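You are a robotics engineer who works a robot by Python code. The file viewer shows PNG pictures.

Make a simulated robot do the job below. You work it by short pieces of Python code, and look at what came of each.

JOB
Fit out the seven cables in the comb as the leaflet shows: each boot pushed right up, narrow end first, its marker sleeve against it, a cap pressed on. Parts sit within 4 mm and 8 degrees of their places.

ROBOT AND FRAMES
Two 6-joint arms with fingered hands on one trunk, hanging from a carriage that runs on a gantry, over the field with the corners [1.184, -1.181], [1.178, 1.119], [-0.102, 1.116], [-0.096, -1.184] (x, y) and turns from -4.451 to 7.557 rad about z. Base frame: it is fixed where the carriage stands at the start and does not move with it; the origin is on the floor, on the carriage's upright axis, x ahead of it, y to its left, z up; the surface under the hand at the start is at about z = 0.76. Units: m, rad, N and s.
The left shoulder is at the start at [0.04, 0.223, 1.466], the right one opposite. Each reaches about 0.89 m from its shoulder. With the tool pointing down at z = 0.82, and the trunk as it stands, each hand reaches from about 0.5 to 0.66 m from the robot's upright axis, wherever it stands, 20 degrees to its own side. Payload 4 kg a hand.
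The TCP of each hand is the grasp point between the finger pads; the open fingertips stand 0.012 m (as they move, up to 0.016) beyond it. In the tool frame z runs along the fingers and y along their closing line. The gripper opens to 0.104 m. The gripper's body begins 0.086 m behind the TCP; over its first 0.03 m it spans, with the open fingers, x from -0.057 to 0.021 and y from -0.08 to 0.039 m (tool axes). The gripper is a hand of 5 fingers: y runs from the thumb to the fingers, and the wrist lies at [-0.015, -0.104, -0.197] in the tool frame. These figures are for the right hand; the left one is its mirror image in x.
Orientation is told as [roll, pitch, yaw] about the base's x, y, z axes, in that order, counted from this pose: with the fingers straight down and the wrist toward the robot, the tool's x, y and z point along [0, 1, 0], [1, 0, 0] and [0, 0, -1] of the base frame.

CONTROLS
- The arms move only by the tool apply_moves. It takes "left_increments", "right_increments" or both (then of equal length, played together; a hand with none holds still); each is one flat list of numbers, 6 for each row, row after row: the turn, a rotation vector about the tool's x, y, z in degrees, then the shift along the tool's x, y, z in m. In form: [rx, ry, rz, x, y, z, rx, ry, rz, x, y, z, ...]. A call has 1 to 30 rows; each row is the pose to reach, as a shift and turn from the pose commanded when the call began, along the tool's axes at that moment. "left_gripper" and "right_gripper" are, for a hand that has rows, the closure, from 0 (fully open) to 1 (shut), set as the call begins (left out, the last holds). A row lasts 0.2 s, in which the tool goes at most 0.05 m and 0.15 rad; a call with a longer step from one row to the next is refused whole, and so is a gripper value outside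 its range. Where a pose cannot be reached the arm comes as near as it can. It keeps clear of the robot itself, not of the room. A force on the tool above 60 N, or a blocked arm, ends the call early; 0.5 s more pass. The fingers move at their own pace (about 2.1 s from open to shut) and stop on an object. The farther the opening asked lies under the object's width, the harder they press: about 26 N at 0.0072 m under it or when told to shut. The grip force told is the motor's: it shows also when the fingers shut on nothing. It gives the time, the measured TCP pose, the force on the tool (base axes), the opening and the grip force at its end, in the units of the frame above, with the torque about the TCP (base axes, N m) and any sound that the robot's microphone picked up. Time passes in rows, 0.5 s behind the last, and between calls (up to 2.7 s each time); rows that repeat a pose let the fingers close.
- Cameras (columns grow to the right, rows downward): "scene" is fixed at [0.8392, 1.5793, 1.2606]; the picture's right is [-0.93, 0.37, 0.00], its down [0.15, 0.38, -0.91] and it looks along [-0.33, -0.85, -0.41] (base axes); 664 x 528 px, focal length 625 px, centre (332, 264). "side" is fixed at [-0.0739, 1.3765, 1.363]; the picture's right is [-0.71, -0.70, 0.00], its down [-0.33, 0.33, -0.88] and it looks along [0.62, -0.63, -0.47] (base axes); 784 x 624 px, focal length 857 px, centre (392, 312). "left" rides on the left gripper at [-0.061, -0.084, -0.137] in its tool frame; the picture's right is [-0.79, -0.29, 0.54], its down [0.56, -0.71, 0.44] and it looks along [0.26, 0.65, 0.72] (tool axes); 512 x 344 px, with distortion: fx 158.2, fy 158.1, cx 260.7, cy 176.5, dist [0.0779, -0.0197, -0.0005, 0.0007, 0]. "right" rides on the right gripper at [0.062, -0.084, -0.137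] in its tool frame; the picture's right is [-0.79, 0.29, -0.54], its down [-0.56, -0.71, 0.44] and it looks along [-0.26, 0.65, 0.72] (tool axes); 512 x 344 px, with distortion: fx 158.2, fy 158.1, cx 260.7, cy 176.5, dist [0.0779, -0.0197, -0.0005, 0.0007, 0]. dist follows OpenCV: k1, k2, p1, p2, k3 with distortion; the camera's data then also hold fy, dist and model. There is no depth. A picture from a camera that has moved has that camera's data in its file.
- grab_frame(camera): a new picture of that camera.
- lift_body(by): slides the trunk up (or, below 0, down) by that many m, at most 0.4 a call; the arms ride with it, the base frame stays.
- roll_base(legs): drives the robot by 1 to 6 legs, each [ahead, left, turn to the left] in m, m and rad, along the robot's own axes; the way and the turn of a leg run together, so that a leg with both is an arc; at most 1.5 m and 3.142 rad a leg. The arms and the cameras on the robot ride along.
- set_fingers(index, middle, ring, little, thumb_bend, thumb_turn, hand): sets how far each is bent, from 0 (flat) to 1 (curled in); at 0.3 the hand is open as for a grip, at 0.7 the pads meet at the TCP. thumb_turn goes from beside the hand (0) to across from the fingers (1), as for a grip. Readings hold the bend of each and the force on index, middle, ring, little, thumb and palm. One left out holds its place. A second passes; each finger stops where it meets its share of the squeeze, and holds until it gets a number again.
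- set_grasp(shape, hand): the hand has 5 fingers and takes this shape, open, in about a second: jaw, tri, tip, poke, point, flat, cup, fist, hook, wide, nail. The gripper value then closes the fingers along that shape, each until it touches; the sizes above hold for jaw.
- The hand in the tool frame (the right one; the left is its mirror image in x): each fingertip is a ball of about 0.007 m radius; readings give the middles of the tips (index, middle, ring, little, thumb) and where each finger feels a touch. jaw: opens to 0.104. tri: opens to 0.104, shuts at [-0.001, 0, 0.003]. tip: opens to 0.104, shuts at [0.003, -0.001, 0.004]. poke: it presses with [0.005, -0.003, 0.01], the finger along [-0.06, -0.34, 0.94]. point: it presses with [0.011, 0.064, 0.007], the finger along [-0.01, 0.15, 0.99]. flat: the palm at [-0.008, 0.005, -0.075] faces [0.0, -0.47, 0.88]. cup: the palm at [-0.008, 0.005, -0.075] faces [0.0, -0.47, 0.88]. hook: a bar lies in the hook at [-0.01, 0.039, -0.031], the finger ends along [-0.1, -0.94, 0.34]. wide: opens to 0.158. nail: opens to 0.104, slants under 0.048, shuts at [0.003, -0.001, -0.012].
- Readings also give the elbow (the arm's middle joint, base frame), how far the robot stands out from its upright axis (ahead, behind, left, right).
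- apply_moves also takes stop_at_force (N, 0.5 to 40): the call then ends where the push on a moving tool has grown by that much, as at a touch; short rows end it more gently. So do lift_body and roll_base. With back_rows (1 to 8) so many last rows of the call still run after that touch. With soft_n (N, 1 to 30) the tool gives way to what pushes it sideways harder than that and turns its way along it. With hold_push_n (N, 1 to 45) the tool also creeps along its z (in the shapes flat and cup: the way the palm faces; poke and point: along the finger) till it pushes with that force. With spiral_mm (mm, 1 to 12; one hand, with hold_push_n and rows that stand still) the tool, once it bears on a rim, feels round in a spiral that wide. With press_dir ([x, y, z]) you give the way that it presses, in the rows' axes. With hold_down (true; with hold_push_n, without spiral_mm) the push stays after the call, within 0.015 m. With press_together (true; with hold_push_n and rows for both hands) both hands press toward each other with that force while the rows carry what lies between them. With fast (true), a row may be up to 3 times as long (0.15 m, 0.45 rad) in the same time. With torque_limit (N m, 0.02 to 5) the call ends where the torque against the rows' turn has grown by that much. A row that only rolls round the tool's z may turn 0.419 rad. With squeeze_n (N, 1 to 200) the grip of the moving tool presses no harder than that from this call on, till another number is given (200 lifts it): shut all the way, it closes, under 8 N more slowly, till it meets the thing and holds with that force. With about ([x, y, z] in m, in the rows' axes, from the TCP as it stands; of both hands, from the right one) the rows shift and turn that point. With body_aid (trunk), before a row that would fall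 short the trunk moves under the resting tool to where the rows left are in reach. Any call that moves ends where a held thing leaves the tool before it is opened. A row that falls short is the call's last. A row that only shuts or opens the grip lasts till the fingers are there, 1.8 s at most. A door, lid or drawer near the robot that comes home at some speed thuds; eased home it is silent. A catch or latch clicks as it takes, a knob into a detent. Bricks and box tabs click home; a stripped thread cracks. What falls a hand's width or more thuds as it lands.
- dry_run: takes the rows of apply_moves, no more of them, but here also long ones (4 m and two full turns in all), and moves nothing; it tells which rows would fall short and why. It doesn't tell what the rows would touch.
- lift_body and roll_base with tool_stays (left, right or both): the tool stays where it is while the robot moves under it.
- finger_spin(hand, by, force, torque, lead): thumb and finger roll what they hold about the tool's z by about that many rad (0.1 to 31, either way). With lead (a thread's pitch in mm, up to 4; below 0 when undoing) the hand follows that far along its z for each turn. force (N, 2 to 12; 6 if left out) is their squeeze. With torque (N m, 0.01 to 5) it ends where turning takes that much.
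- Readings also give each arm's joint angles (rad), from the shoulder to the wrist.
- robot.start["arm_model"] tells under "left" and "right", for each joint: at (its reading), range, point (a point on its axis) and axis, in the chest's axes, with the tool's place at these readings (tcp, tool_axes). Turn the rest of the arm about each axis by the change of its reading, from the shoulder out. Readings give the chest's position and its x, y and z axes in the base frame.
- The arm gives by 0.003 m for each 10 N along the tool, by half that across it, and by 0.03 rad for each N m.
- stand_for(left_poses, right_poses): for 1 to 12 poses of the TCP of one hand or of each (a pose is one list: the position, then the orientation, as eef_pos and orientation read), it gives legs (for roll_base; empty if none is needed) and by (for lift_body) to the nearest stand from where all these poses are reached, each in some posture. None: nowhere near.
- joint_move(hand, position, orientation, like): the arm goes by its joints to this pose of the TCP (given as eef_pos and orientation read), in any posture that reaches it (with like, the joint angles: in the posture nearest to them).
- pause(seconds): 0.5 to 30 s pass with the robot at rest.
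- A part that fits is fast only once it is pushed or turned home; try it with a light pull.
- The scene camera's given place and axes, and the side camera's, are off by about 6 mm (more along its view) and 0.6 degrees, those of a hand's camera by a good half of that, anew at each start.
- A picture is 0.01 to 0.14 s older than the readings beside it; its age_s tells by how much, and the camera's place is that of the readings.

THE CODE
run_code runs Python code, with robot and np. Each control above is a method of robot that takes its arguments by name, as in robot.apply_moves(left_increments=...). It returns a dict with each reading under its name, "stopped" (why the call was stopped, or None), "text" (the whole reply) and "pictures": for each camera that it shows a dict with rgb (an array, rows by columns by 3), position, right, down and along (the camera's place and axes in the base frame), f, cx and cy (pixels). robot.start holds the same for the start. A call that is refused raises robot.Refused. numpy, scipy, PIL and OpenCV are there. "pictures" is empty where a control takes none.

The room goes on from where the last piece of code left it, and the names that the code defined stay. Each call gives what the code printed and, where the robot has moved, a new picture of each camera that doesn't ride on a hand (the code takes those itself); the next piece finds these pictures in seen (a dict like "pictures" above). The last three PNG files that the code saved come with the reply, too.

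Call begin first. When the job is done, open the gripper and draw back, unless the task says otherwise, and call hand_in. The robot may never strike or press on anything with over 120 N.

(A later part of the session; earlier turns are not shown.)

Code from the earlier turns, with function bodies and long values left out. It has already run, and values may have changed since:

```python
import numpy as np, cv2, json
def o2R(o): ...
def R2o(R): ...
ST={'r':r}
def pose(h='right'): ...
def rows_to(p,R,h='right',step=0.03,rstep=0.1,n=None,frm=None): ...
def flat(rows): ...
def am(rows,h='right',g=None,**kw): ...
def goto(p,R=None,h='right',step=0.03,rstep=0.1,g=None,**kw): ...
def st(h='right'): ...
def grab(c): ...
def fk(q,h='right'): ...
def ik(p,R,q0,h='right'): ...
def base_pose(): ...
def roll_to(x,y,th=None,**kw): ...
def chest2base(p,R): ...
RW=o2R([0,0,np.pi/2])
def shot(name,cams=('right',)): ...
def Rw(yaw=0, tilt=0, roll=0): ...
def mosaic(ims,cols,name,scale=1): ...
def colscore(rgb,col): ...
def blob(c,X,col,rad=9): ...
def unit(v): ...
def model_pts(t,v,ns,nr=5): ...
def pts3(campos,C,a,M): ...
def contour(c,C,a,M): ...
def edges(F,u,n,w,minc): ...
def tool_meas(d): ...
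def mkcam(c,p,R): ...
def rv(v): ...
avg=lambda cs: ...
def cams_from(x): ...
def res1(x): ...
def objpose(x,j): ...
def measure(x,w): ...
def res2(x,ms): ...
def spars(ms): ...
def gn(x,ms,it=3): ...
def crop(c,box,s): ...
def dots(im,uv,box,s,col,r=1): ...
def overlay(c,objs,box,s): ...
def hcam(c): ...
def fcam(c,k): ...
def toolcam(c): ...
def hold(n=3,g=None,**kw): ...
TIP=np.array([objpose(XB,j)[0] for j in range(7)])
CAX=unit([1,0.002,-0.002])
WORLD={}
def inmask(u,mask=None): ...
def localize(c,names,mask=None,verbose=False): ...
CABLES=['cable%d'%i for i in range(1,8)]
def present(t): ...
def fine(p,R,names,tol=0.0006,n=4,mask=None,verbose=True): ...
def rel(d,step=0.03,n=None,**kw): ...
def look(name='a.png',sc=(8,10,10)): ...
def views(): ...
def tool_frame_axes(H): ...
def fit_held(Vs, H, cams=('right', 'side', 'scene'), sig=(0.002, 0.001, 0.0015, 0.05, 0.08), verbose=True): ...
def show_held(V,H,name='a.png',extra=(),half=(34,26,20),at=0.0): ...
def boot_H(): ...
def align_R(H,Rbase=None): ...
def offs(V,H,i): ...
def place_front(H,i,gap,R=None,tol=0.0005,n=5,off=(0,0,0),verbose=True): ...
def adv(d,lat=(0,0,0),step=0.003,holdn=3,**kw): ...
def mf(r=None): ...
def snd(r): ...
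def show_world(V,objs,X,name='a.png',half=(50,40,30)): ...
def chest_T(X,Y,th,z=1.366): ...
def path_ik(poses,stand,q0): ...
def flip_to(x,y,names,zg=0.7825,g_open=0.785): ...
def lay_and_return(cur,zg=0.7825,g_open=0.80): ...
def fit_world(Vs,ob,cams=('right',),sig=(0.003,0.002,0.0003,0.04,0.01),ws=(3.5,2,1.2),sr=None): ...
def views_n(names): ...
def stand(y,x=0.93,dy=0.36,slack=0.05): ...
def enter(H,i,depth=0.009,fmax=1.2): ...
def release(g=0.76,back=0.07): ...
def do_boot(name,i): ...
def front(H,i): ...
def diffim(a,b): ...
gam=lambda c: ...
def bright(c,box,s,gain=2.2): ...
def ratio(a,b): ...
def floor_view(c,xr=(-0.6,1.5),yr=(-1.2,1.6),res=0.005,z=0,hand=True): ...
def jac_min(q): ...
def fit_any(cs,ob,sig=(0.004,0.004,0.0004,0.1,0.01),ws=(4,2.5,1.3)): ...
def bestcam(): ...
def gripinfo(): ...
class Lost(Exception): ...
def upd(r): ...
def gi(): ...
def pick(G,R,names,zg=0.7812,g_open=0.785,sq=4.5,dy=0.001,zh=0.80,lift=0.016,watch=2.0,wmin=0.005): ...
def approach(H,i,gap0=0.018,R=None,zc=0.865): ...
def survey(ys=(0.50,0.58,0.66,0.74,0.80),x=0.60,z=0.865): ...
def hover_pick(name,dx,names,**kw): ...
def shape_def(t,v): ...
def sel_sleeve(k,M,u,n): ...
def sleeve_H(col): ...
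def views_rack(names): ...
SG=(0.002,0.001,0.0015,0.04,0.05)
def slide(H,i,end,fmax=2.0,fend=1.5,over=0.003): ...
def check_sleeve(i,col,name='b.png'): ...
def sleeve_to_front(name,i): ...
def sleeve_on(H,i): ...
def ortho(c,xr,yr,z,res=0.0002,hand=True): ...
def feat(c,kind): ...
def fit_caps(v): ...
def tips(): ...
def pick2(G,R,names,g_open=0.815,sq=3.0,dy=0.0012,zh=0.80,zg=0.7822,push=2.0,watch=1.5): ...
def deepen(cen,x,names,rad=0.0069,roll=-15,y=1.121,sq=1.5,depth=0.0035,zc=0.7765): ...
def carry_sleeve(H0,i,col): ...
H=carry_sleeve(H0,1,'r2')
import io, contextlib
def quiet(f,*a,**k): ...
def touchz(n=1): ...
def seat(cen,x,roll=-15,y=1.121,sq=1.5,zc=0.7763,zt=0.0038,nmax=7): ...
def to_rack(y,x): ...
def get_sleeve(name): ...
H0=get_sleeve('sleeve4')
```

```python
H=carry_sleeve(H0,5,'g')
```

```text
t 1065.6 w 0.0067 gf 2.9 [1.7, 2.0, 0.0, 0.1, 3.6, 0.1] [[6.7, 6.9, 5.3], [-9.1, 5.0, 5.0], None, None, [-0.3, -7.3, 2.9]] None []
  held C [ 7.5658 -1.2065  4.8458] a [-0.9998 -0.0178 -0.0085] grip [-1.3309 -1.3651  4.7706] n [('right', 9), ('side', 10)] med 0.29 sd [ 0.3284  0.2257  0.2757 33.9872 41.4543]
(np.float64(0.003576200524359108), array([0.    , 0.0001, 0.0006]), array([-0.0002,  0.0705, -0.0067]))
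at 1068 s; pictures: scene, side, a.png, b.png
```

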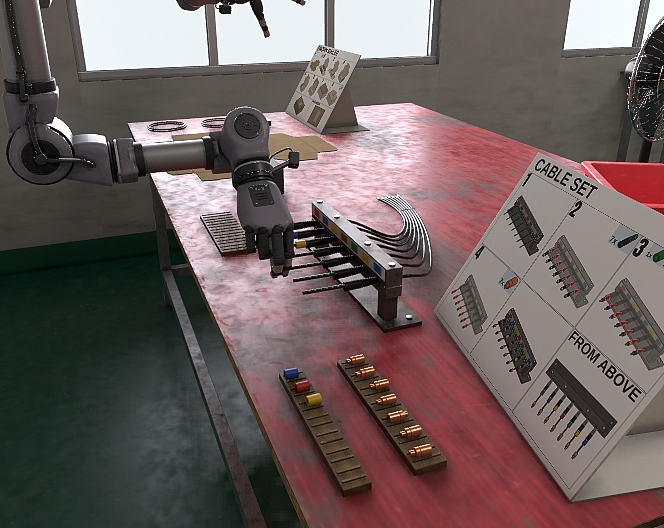

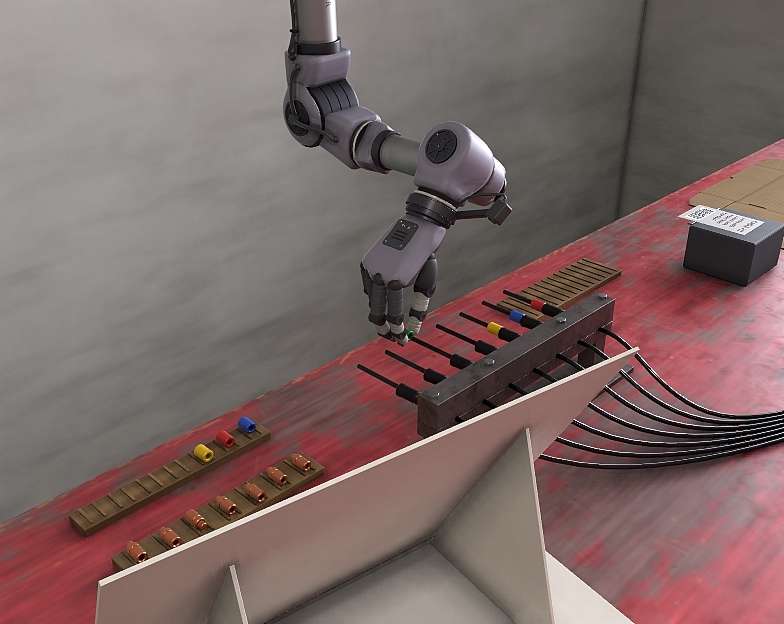

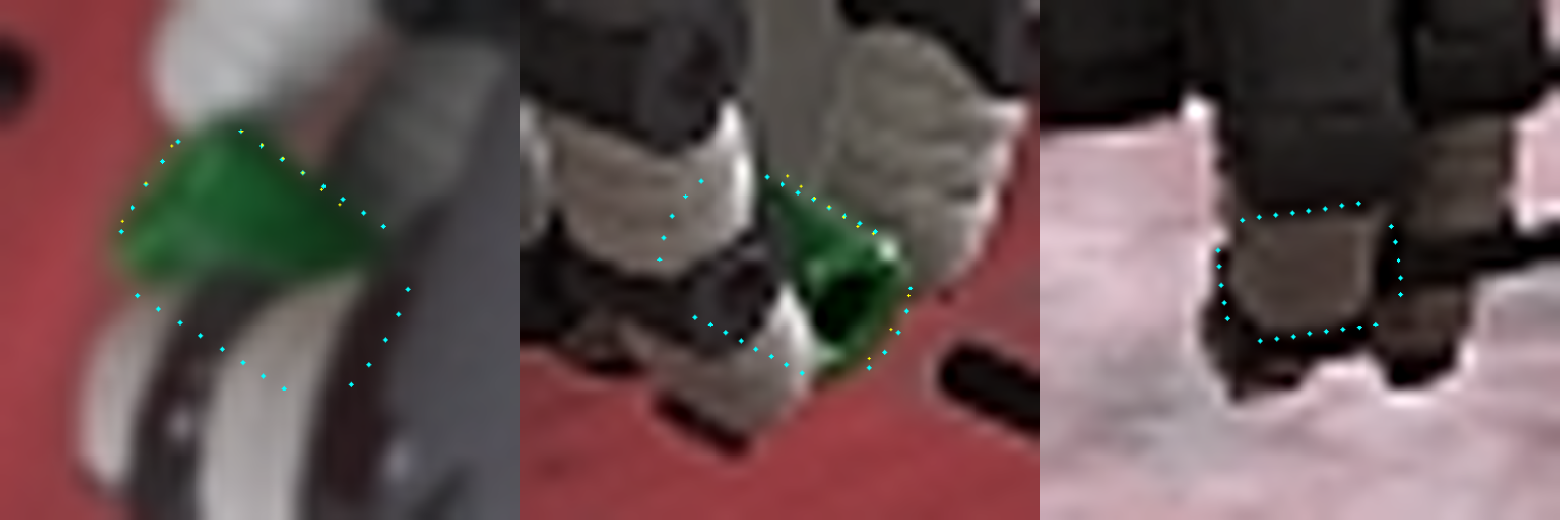

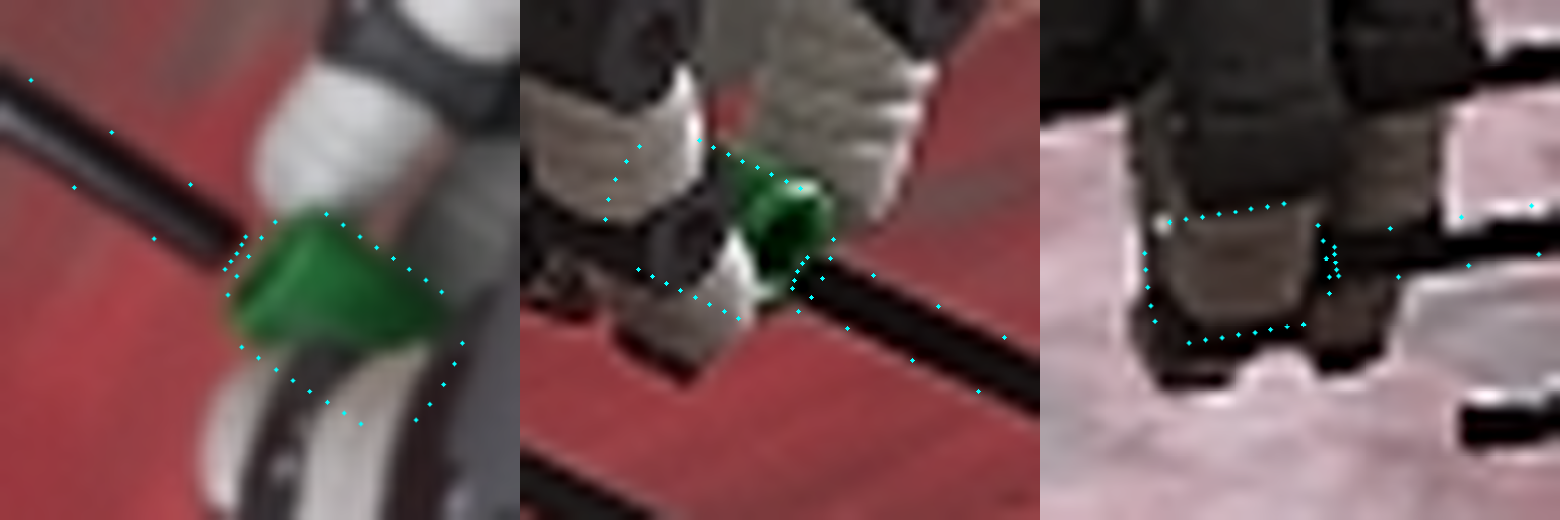

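```python
H['C'][2]-=0.0006
place_front(H,5,0.003,R=align_R(H),verbose=False,n=3,tol=0.00045)
print(sleeve_on(H,5))
```

```text
in -0.3 [-0.  -0.1] [ 0.22  0.34 -0.26]
  in -2.5 [0.4 0.1] [ 0.26 -0.28 -0.01]
  in -5.9 [ 0.4 -0.1] [ 0.34 -0.56 -0.03]
  in -8.2 [ 0.3 -0. ] [-0.17  0.08 -0.35]
  in -12.0 [ 0.3 -0.2] [-0.04  0.14 -0.09]
  slide -36.6 [-0.   0.4] [ 0.2   0.06 -0.18]
  slide -61.8 [-0.1 -0.1] [ 0.23  0.72 -0.28]
  slide -63.9 [ 0.  -0.2] [ 0.55  1.07 -0.44]
  end -64.8 [-0.2  0.3] [ 1.01  1.29 -1.47] [2.2, 2.0, 0.0, 0.0, 3.1, 0.1]
  end -65.7 [0.3 0.2] [ 0.09  0.25 -0.6 ] [2.1, 1.7, 0.1, 0.0, 3.5, 0.0]
  end -67.3 [-0. -0.] [ 0.13  0.73 -0.36] [2.1, 1.8, 0.0, 0.0, 3.3, 0.1]
  end -67.8 [-0.1  0.2] [1.46 1.21 0.34] [2.2, 2.0, 0.0, 0.0, 3.0, 0.1]
  fit [0.5012 0.6924 0.8292] [ 1.      0.0019 -0.0035] n 33 med 0.18
  sleeve front at -67.7 (boot end -68.4 )
True
at 1089 s; pictures: scene, side, c.png
```

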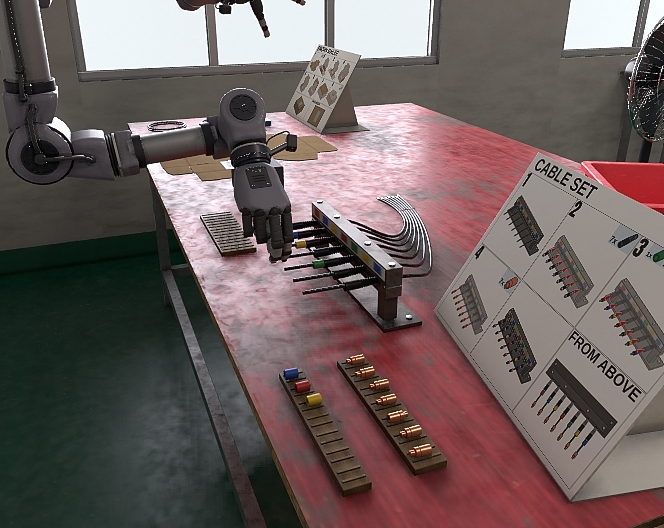

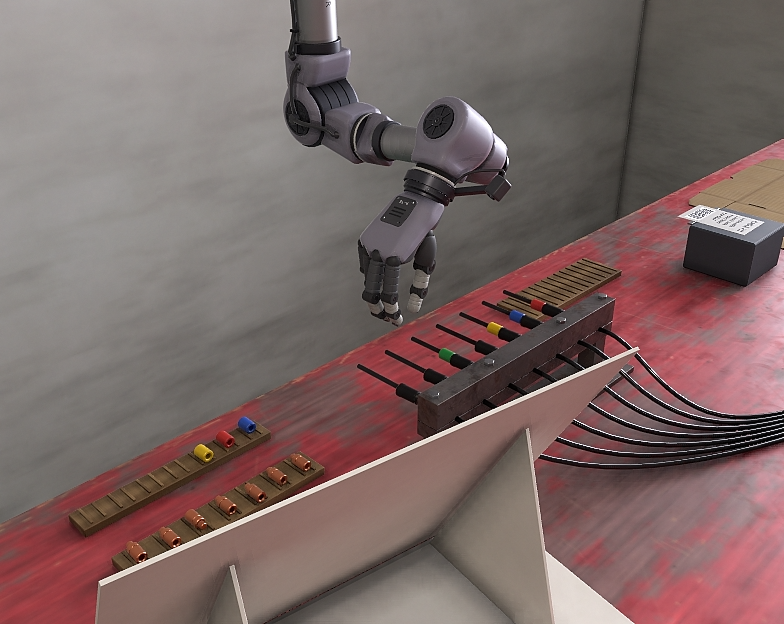

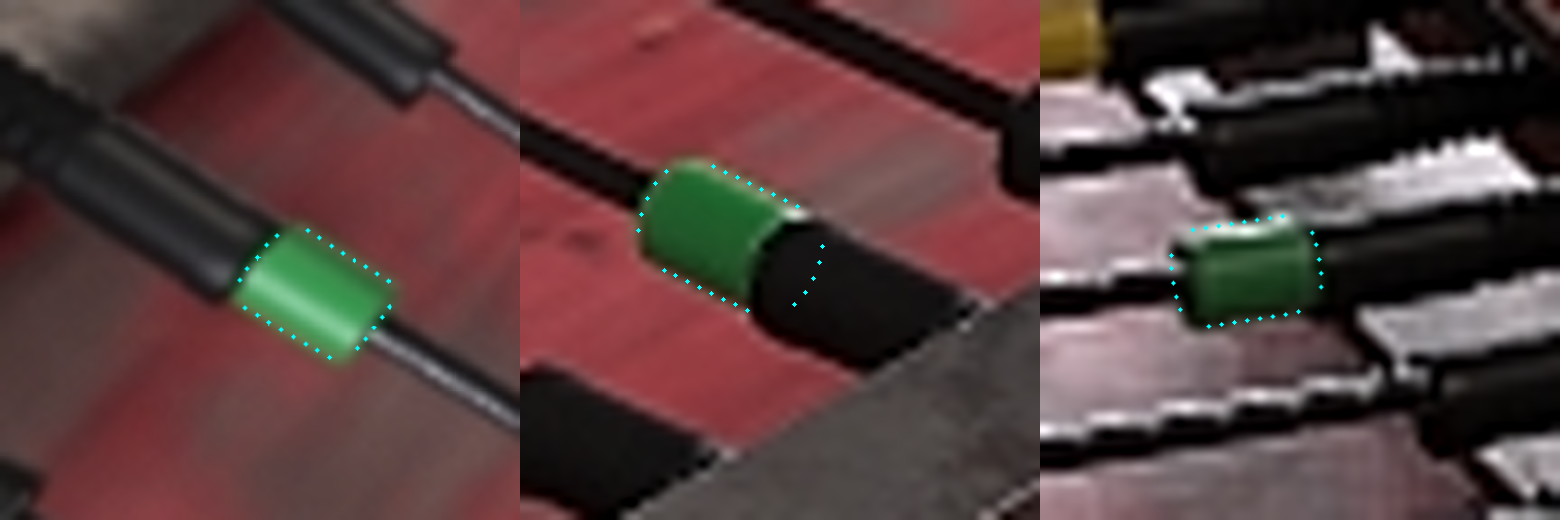

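```python
def get_sleeve(name):
    b=WORLD[name]; col=b['f']; G=b['C']+[-0.0009,0,0]
    to_rack(G[1],G[0])
    if not pick2(G,Rw(0,0,-1),present('sleeve')+CABLES,sq=2.5,push=0,zg=0.7817,watch=0): return None
    b['gone']=True
    seat(np.array([-0.001,-0.0011,0.0065]),0.623,zt=0.003)
    hold(2,g=1.0,squeeze_n=3.0)
    goto([0.623,1.03,0.797],RW,step=0.012,rstep=0.06); hold(3); gripinfo()
    V0=views_rack(present('sleeve')+CABLES); Hs=sleeve_H(col); Hs['C'][2]=0.0037; Hs['C'][0]-=0.001
    H0=fit_held([V0],Hs,cams=('right','side'),sig=SG); show_held(V0,H0,'c.png',half=(18,18,18),at=0.009)
    return H0
def good(H0): return H0 is not None and 0.0015<H0['C'][2]<0.0062 and 0.0055<H0['C'][0]<0.0095 and abs(H0['a'][1])<0.1 and min(np.array(ST['r']['right_finger forces'])[[0,1,4]])>0.6
H0=get_sleeve('sleeve3')
if good(H0):
    H=carry_sleeve(H0,6,'y')
```

```text
hover err [0.2 0.3] [[6.6, 17.2, 4.1], [-10.5, 16.3, 3.4], [-0.6, -17.9, 2.7]]
  down [0.6183 0.9746 0.7818] [0.71 0.67 2.61] [4.0, 0.0, 0.0, 0.0, 0.0, 0.1] [[7.1, 15.5, 3.9], [-10.5, 16.3, 3.4], [-0.6, -17.9, 2.7]]
  NOT DOWN
at 1099 s; pictures: scene, side
```

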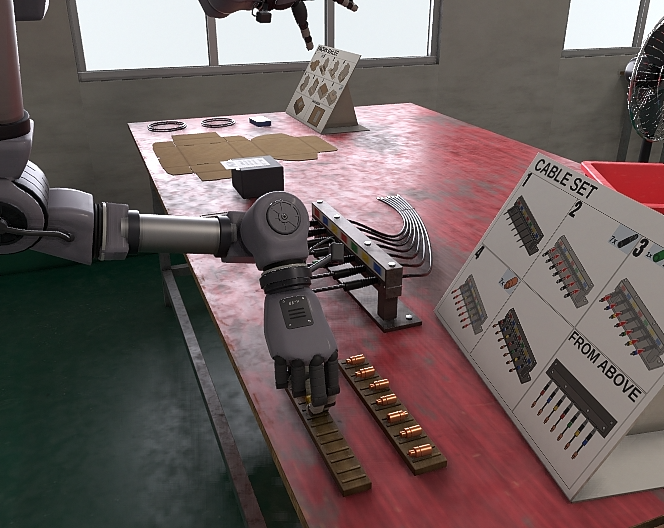

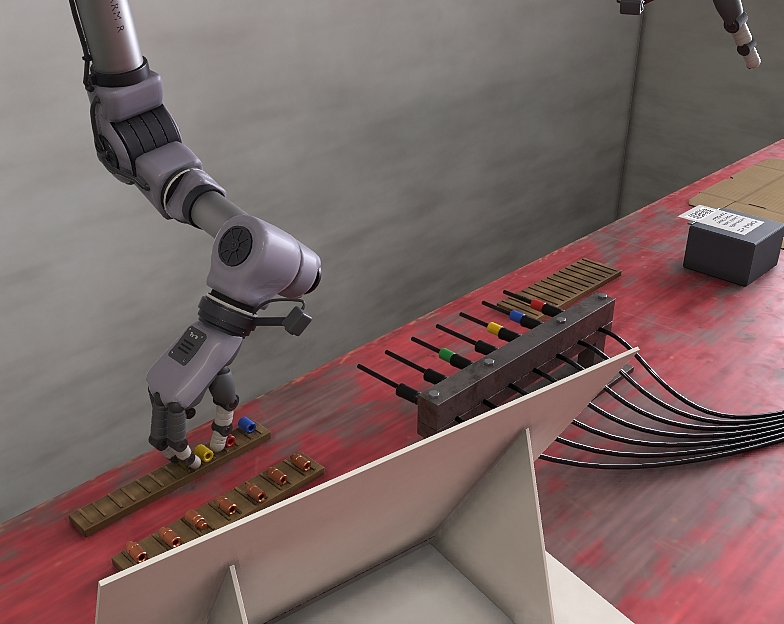

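```python
def close_lift(sq,names):
    if max(ST['r']['right_finger forces'])>2.5: rel([0,0,0.0007]); hold(1)
    hold(1,g=1.0,squeeze_n=sq); r=hold(6)
    gripinfo(); print('  shut',localize(grab('right'),names)[0],mf(),tips())
    r=rel([0,0,0.006],step=0.002); gripinfo()
    return r['right_gripper_width']>0.002 and r['right_finger forces'][4]>0.8
def pick2(G,R,names,g_open=0.815,sq=3.0,dy=0.0012,zh=0.80,zg=0.7822,**kw):
    side=R@np.array([0,1,0.]); side[2]=0; side=unit(side)
    T=np.array([G[0],G[1],0])+dy*side-(R@np.array([0,0,0.004]))*[1,1,0]
    if np.linalg.norm(pose()[0][:2]-T[:2])>0.01: goto([T[0],T[1],max(pose()[0][2],0.83)],R,g=g_open)
    goto([T[0],T[1],zh],R,step=0.015,g=g_open); hold(4)
    cur=fine([T[0],T[1],zh],R,names,tol=0.0007,n=3,verbose=False)
    d=np.array([T[0],T[1],zg])-cur[0]; print('  hover err',(d[:2]*1000).round(1),tips())
    r=rel([0.5*d[0],0.5*d[1],d[2]],step=0.003,stop_at_force=3.0); r=hold(3)
    cur=localize(grab('right'),names); print('  down',cur[0],mf(),r['right_finger forces'],tips())
    if cur[0][2]>zg+0.002 or max(r['right_finger forces'])>6: print('  NOT DOWN'); return False
    return close_lift(sq,names)
def finish_sleeve(name):
    b=WORLD[name]; col=b['f']; b['gone']=True
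    seat(np.array([-0.001,-0.0011,0.0065]),0.623,zt=0.003)
    hold(2,g=1.0,squeeze_n=3.0)
    goto([0.623,1.03,0.797],RW,step=0.012,rstep=0.06); hold(3); gripinfo()
    V0=views_rack(present('sleeve')+CABLES); Hs=sleeve_H(col); Hs['C'][2]=0.0037; Hs['C'][0]-=0.001
    H0=fit_held([V0],Hs,cams=('right','side'),sig=SG); show_held(V0,H0,'c.png',half=(18,18,18),at=0.009)
    return H0
def get_sleeve(name):
    b=WORLD[name]; G=b['C']+[-0.0009,0,0]
    to_rack(G[1],G[0])
    if not pick2(G,RW,present('sleeve')+CABLES,sq=2.5,zg=0.7819): return None
    return finish_sleeve(name)
H0=None;H=None
if close_lift(2.5,present('sleeve')+CABLES):
    H0=finish_sleeve('sleeve3')
if good(H0):
    H=carry_sleeve(H0,6,'y')
```

```text
t 1103.1 w 0.0114 gf 2.9 [3.1, 0.7, 0.1, 0.0, 2.0, 0.1] [[8.5, 7.6, 7.4], [-9.8, 6.2, 4.2], None, None, [0.0, -8.2, 5.7]] None []
  shut [0.6183 0.9746 0.7828] [-0.35  1.24  1.81] [[6.1, 11.8, 4.3], [-10.0, 11.7, 3.3], [0.6, -14.2, 3.3]]
  t 1104.3 w 0.0114 gf 2.7 [1.5, 0.6, 0.1, 0.0, 2.0, 0.1] [[5.5, 5.7, 4.2], [-8.7, 6.1, 4.3], None, None, [0.7, -7.6, 5.6]] None []
  seat 0 [0.6236 1.123  0.78  ] [0.07 0.07 1.52] touch z 4.0 [0.8, 0.4, 0.1, 0.0, 2.0, 0.0]
  seat 1 [0.6224 1.1218 0.7788] [0.3  0.21 2.12] touch z 4.2 [1.0, 0.6, 0.0, 0.0, 2.0, 0.1]
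  seat 2 [0.623  1.1223 0.7766] [0.   0.14 1.4 ] touch z 3.7 [0.9, 0.6, 0.1, 0.0, 2.0, 0.0]
  t 1113.7 w 0.011 gf 0.8 [0.9, 0.6, 0.0, 0.1, 1.7, 0.0] [[5.6, 5.4, 3.8], [-8.7, 5.8, 3.9], None, None, [-0.3, -7.8, 3.0]] None []
  t 1117.4 w 0.0109 gf 3.6 [1.8, 1.5, 0.0, 0.0, 3.3, 0.0] [[5.4, 5.1, 4.2], [-9.4, 6.0, 3.4], None, None, [-0.1, -8.5, 3.0]] None []
  held C [ 8.2886 -1.9881  3.4721] a [-0.9997  0.0039 -0.0232] grip [-0.6074 -1.9532  3.2655] n [('right', 10), ('side', 13)] med 0.34 sd [ 0.3405  0.1703  0.2666 28.6827 39.3741]
  t 1124.8 w 0.011 gf 2.8 [1.9, 1.5, 0.0, 0.0, 3.3, 0.0] [[6.4, 6.1, 3.9], [-8.8, 6.0, 3.6], None, None, [0.2, -7.7, 3.0]] None []
  held C [ 7.5114 -1.7155  3.6217] a [-0.9997  0.0018 -0.0243] grip [-1.3844 -1.6994  3.4053] n [('right', 10), ('side', 11)] med 0.35 sd [ 0.3148  0.2067  0.2401 32.3842 38.1837]
(np.float64(0.004042282704430156), array([-0.    ,  0.0003,  0.0002]), array([-0.0003, -0.1638,  0.3618]))
at 1126 s; pictures: scene, side, c.png, a.png, b.png
```

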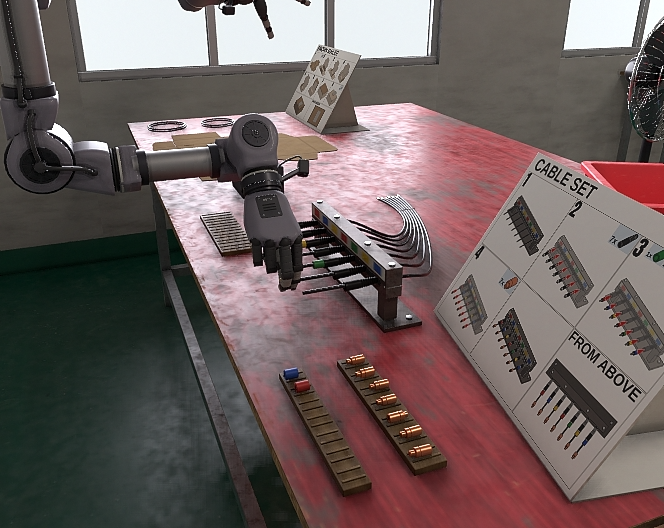

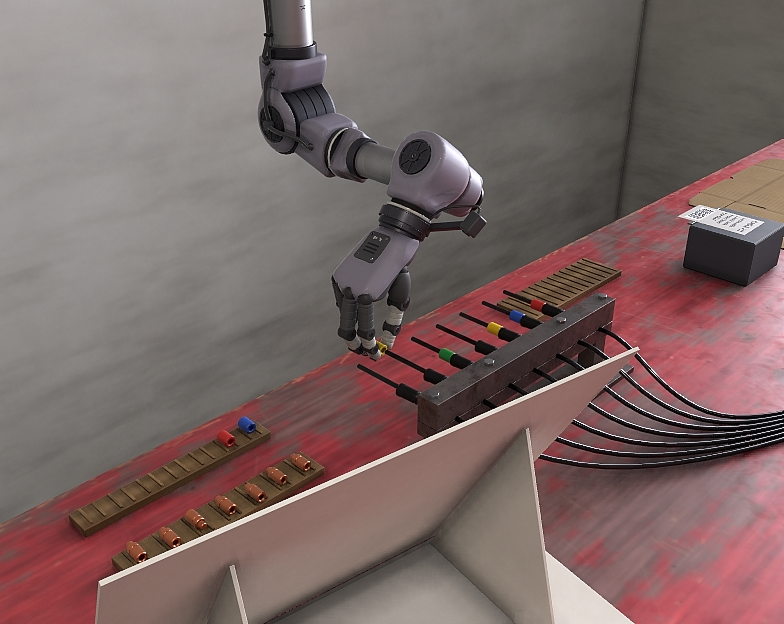

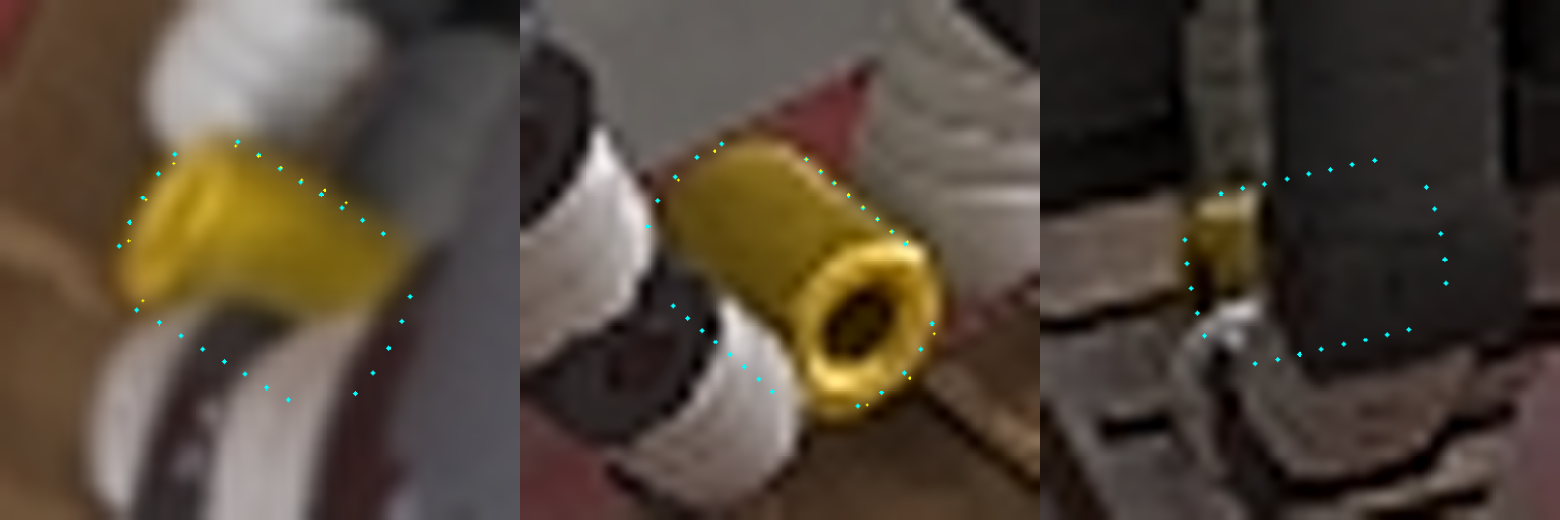

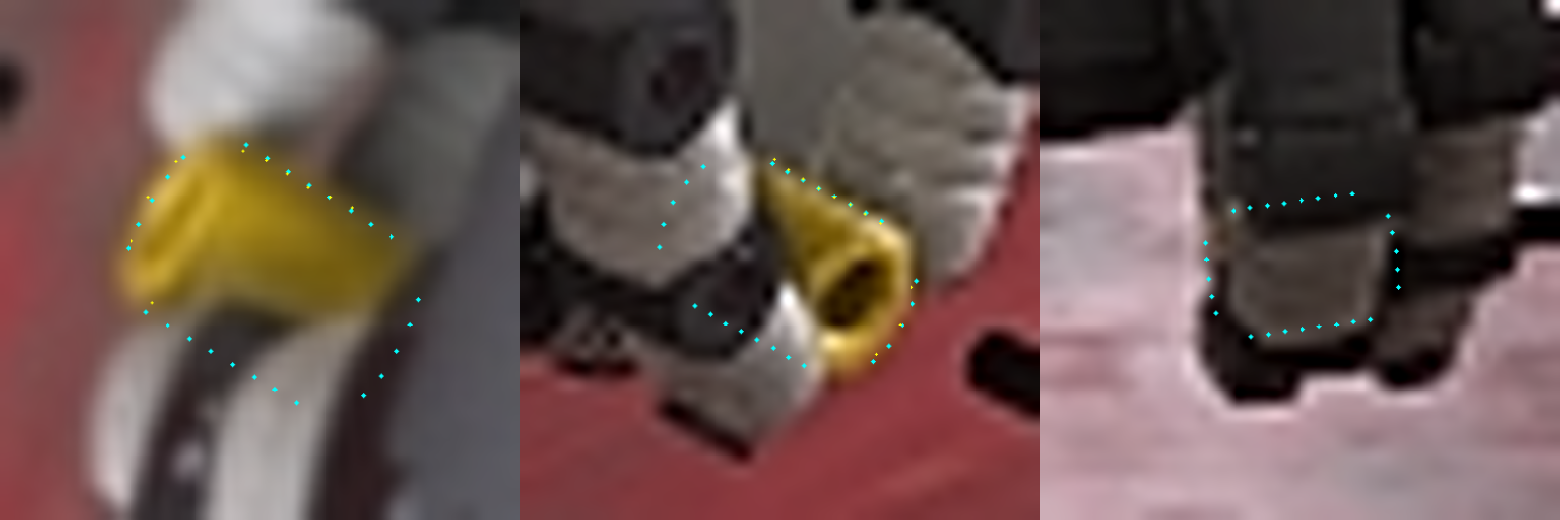

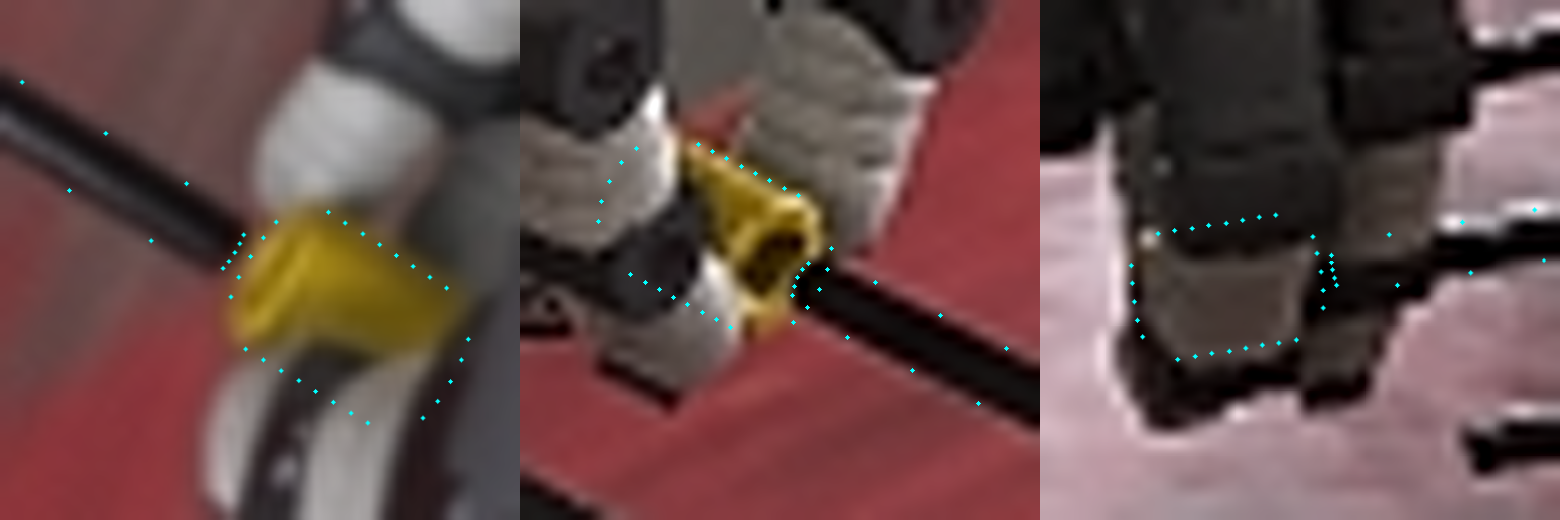

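```python
H['C'][1]=-0.0014; H['C'][2]=0.0037
place_front(H,6,0.003,R=align_R(H),verbose=False,n=3,tol=0.00045)
print(sleeve_on(H,6))
```

```text
in -0.3 [-0.1  0. ] [-0.36 -0.01 -0.23]
  in -2.3 [-0.1  0.2] [ 0.14 -0.02  0.06]
  in -5.9 [-0.1  0. ] [ 0.01  0.06 -0.25]
  in -8.1 [-0.2  0. ] [0.21 0.17 0.53]
  in -11.7 [-0.1 -0.2] [-0.08  0.1  -0.03]
  slide -36.6 [-0.5  0.4] [ 0.36  1.21 -0.65]
  slide -62.1 [ 0.5 -0.4] [-0.19  0.27  0.15]
  slide -64.7 [-0.5 -0.3] [0.28 1.05 0.54]
  end -65.6 [-0.  0.] [ 0.18  0.09 -0.22] [1.7, 1.4, 0.0, 0.0, 2.9, 0.0]
  end -67.0 [-0.3 -0.1] [-0.03  0.23  0.  ] [1.8, 1.3, 0.1, 0.0, 2.7, 0.1]
  end -67.9 [-0.   0.2] [ 0.32  0.15 -0.01] [1.7, 1.4, 0.0, 0.1, 3.0, 0.0]
  end -68.6 [-0.3  0.2] [ 1.49  0.62 -0.17] [2.3, 1.1, 0.0, 0.0, 2.4, 0.0]
  fit [0.5013 0.7381 0.8292] [ 1.     -0.0029  0.0079] n 32 med 0.22
  sleeve front at -67.4 (boot end -68.4 )
True
at 1146 s; pictures: scene, side, c.png
```

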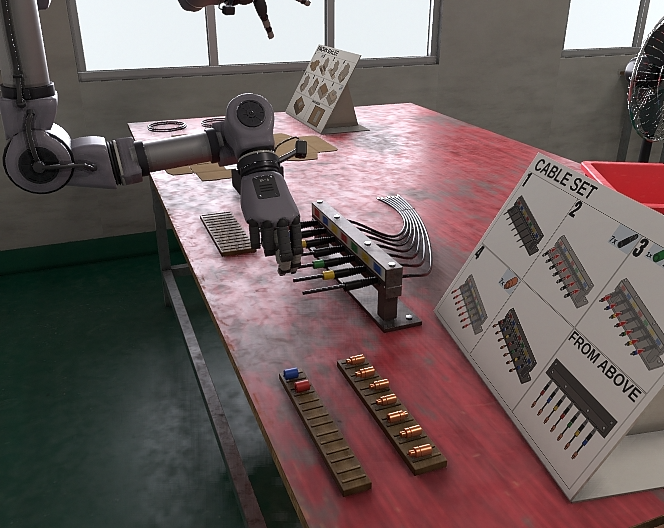

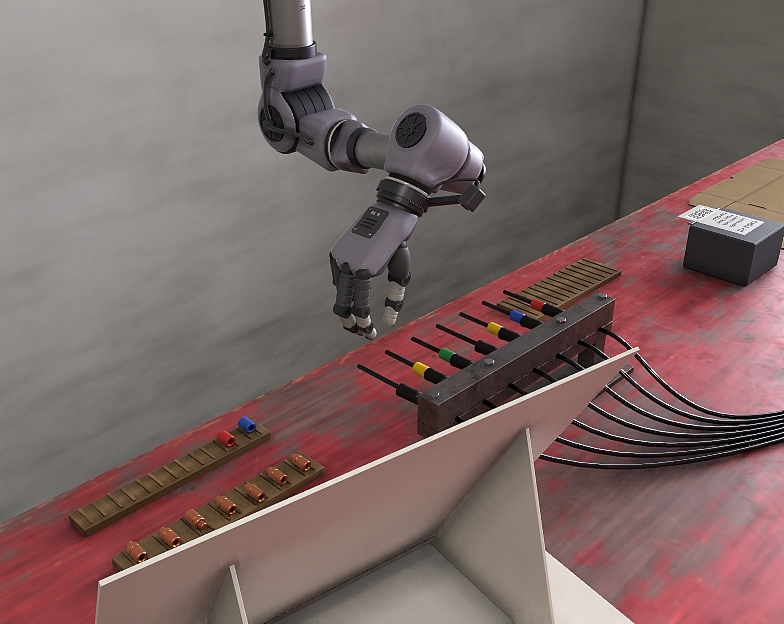

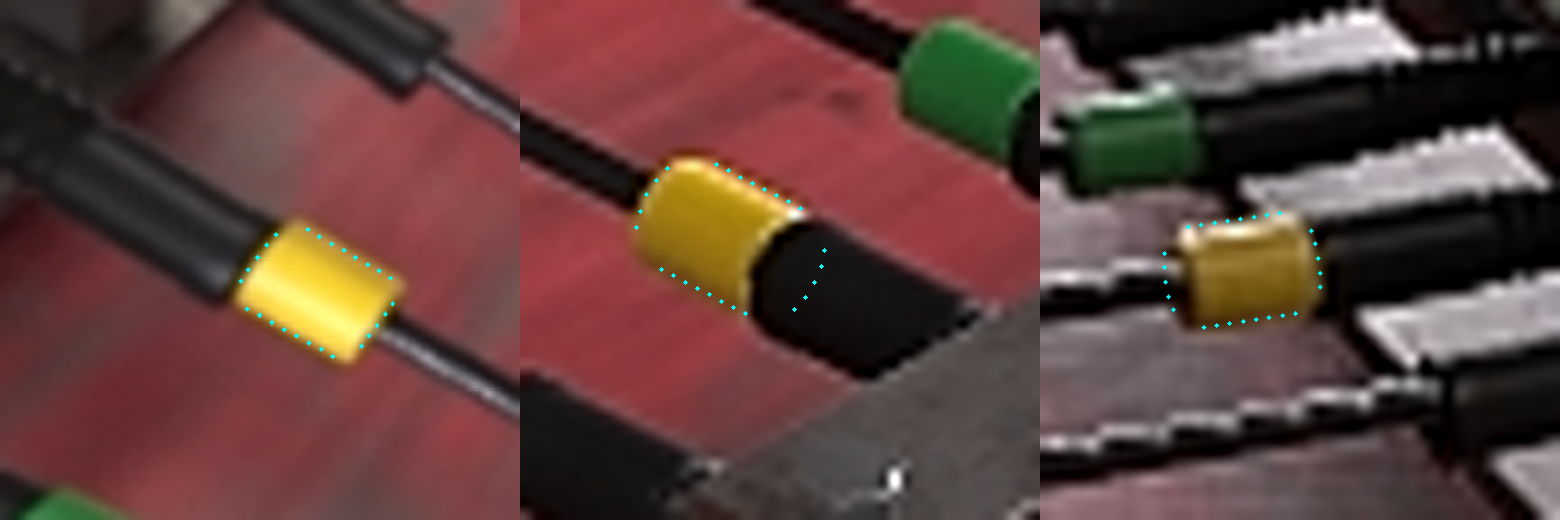

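```python
H=None
H0=get_sleeve('sleeve2')
if good(H0):
    H=carry_sleeve(H0,4,'r2')
```

```text
hover err [ 20.4 -38.6] [[7.2, 16.9, 3.2], [-10.2, 17.5, 3.7], [0.5, -16.6, 2.9]]
  down [0.6029 0.981  0.8627] [-0.12 -0.02 -0.02] [0.0, 0.0, 0.1, 0.1, 0.0, 0.0] [[7.2, 16.9, 3.2], [-10.2, 17.5, 3.7], [0.5, -16.6, 2.9]]
  NOT DOWN
at 1154 s; pictures: scene, side
```

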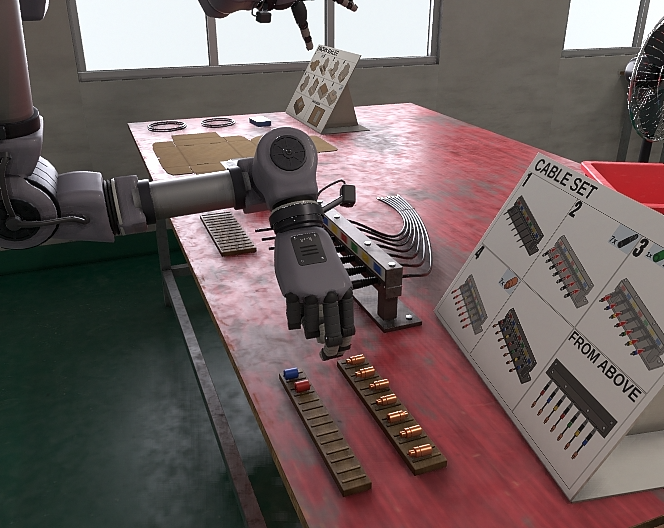

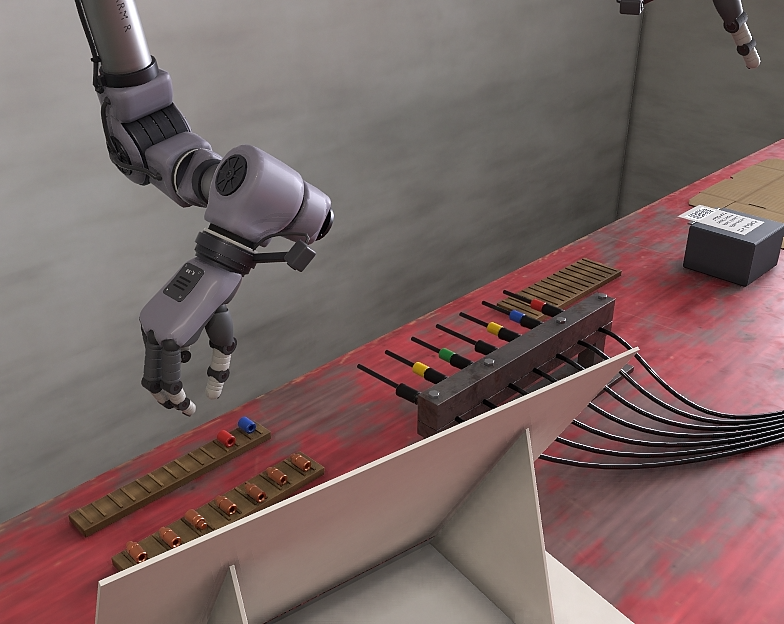

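```python
print(ST['r']['text'][:700])
roll_to(0.93,0.60)
p,R=pose(); print(p,base_pose())
b=WORLD['sleeve2']
goto([b['C'][0],b['C'][1],0.86],RW); st()
T=np.array([b['C'][0],b['C'][1],0.782])
rows=rows_to(T,RW,step=0.03)+[rows_to([0.623,y_,0.785],Rw(0,0,rl),n=1)[0] for y_,rl in ((0.98,-3),(1.02,-7),(1.06,-10),(1.10,-13),(1.125,-15))]
print(robot.dry_run(right_increments=flat(rows))['text'][:600])
```

```text
time_s: 1154.3
left_eef_pos: [0.335, 0.2979, 1.1773]
left_orientation: [0.393, -0.724, 2.938]
left_ft_force: [0.0, -0.5, 0.3]
left_mean force: [0.17, -0.44, -0.15]
left_moment: [0.01, -0.01, -0.04]
left_gripper_width: 0.1039
left_grip_force: 0.1
left_shape: jaw
left_bend: [0.3, 0.3, 0.3, 0.3, 0.3, 0.98]
left_finger forces: [0.0, 0.1, 0.1, 0.1, 0.0, 0.0]
left_fingertips: [[-0.0114, 0.0575, 0.0028], [0.0092, 0.0583, 0.0039], [0.0306, 0.0591, 0.0], [0.0552, 0.0542, -0.0183], [-0.0001, -0.0595, 0.0015]]
left_joint angles: [-0.88, 2.314, 0.0, 1.991, -0.487, -1.086, 2.456]
left_elbow: [0.6943, 0.1854, 1.4953]
right_eef_pos: [0.6033, 0.9804, 0.8624]
right_orientation: [0.003, 0.003, 1.576]
right_ft
[0.6038 0.9145 0.8629] (array([0.93  , 0.5986, 1.3688]), np.float64(-3.1369926860347146))
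t 1156.8 pos [0.6236, 0.942, 0.8603] ori [0.003, 0.003, 1.576] F [-1.2, -0.2, -0.1]  w 0.0201 gf 0.0 ff [0.1, 0.1, 0.1, 0.0, 0.0, 0.0]
every row is in reach
right fingertips at the last pose, as now bent (base frame): [[0.617, 1.142, 0.778], [0.634, 1.142, 0.777], [0.65, 1.133, 0.841], [0.666, 1.133, 0.848], [0.624, 1.109, 0.787]]
at 1157 s; pictures: scene, side
```

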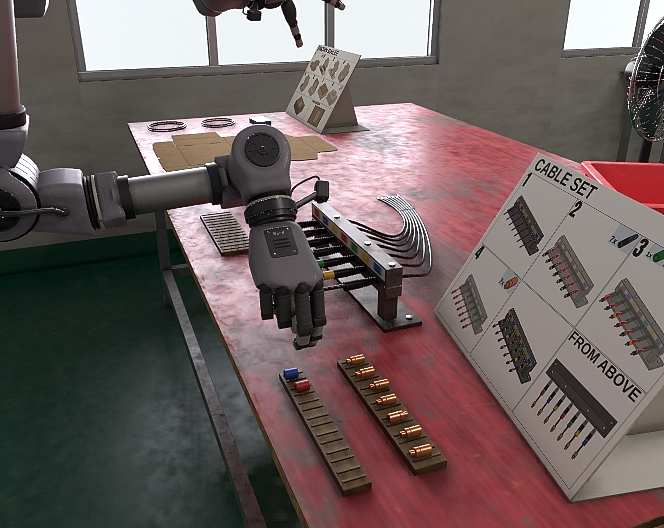

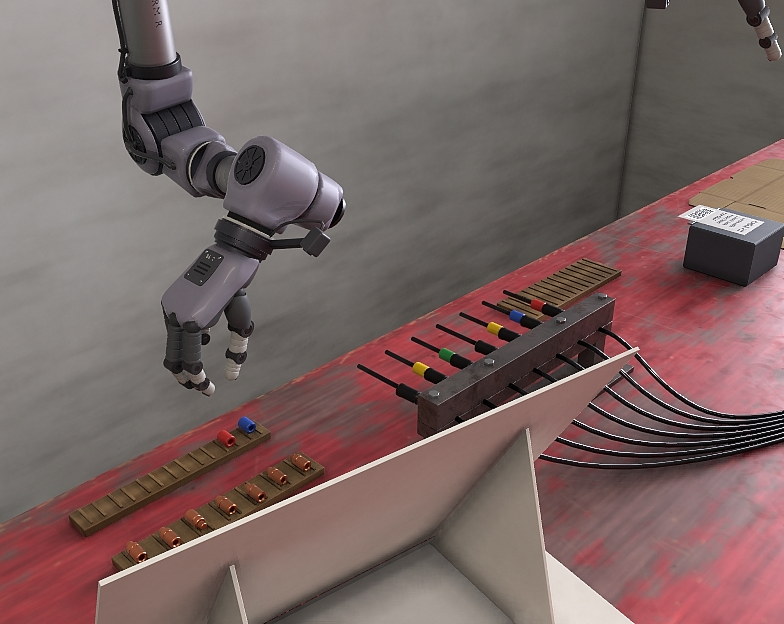

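```python
class Short(Exception): pass
_goto0=goto
def goto(p,R=None,h='right',step=0.03,rstep=0.1,g=None,**kw):
    r=_goto0(p,R,h,step,rstep,g,**kw)
    e=np.linalg.norm(pose(h)[0]-np.array(p))
    if e>0.007 and not r['stopped']:
        print(r['text'][-400:]); raise Short('fell short by %.3f'%e)
    return r
def to_rack(y,x):
    p,_=pose()
    if abs(p[1]-y)>0.06: goto([max(p[0],0.58),p[1],max(p[2],0.875)],RW)
    c,h=base_pose(); by=min(0.665,y-0.345)
    if abs(c[1]-by)>0.015: roll_to(0.93,by)
    goto([x,y,0.86],RW,g=0.815)
H=None
H0=get_sleeve('sleeve2')
if good(H0):
    H=carry_sleeve(H0,4,'r2')
```

```text
hover err [0.5 0.3] [[7.2, 16.9, 3.2], [-10.2, 17.5, 3.7], [0.5, -16.6, 2.9]]
  localize: too few edges
  down [0.6228 0.9421 0.7823] [ 0.09  0.11 -0.31] [0.1, 0.0, 0.0, 0.0, 0.0, 0.0] [[7.2, 16.9, 3.2], [-10.2, 17.5, 3.7], [0.5, -16.6, 2.9]]
  t 1165.9 w 0.0084 gf 2.7 [1.1, 3.2, 0.0, 0.1, 2.7, 0.0] [[7.0, 7.2, 4.4], [-10.1, 7.1, 8.3], None, None, [0.2, -7.0, 5.0]] None []
  localize: too few edges
  shut [0.6219 0.9423 0.7832] [0.12 0.62 1.69] [[6.8, 13.1, 3.9], [-9.7, 10.2, 5.4], [0.9, -12.7, 2.4]]
  t 1167.0 w 0.0086 gf 2.4 [1.1, 1.8, 0.0, 0.0, 2.8, 0.0] [[5.7, 7.3, 4.9], [-8.7, 4.5, 5.3], None, None, [-0.7, -7.1, 5.1]] None []
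  seat 0 [0.6226 1.121  0.7791] [-0.31  0.78  1.6 ] touch z 5.0 [0.7, 1.8, 0.0, 0.0, 2.6, 0.0]
  seat 1 [0.6223 1.1219 0.7781] [0.66 1.08 2.11] touch z 4.2 [0.9, 2.1, 0.0, 0.1, 2.5, 0.0]
  seat 2 [0.6236 1.1212 0.7781] [-0.09  1.81  2.31] touch z 3.5 [1.1, 2.3, 0.0, 0.1, 2.3, 0.0]
  seat 3 [0.6236 1.1212 0.7781] [0.08 1.83 2.17] touch z 3.7 [1.1, 2.3, 0.0, 0.1, 2.2, 0.0]
  seat 4 [0.6215 1.1195 0.7748] [ 0.32 -0.07  0.41] touch z 3.6 [0.6, 1.3, 0.1, 0.0, 1.9, 0.0]
  t 1181.2 w 0.0089 gf 2.1 [0.8, 1.2, 0.0, 0.0, 1.8, 0.1] [[6.6, 7.3, 2.4], [-9.4, 5.3, 3.4], None, None, [-0.5, -6.6, 2.0]] None []
  t 1184.6 w 0.0 gf 3.1 [0.8, 0.0, 0.0, 0.0, 0.0, 0.0] [[4.7, 8.0, -12.7], None, None, None, None] None []
  localize: too few edges
  held C [ 7.4213 -1.5419  2.9545] a [-1.    -0.001 -0.001] grip [-1.4771 -1.5509  2.946 ] n [('right', 0), ('side', 2)] med 0.72 sd [ 1.9998  0.7354  1.179  39.1919 49.4186]
at 1185 s; pictures: scene, side, c.png
```

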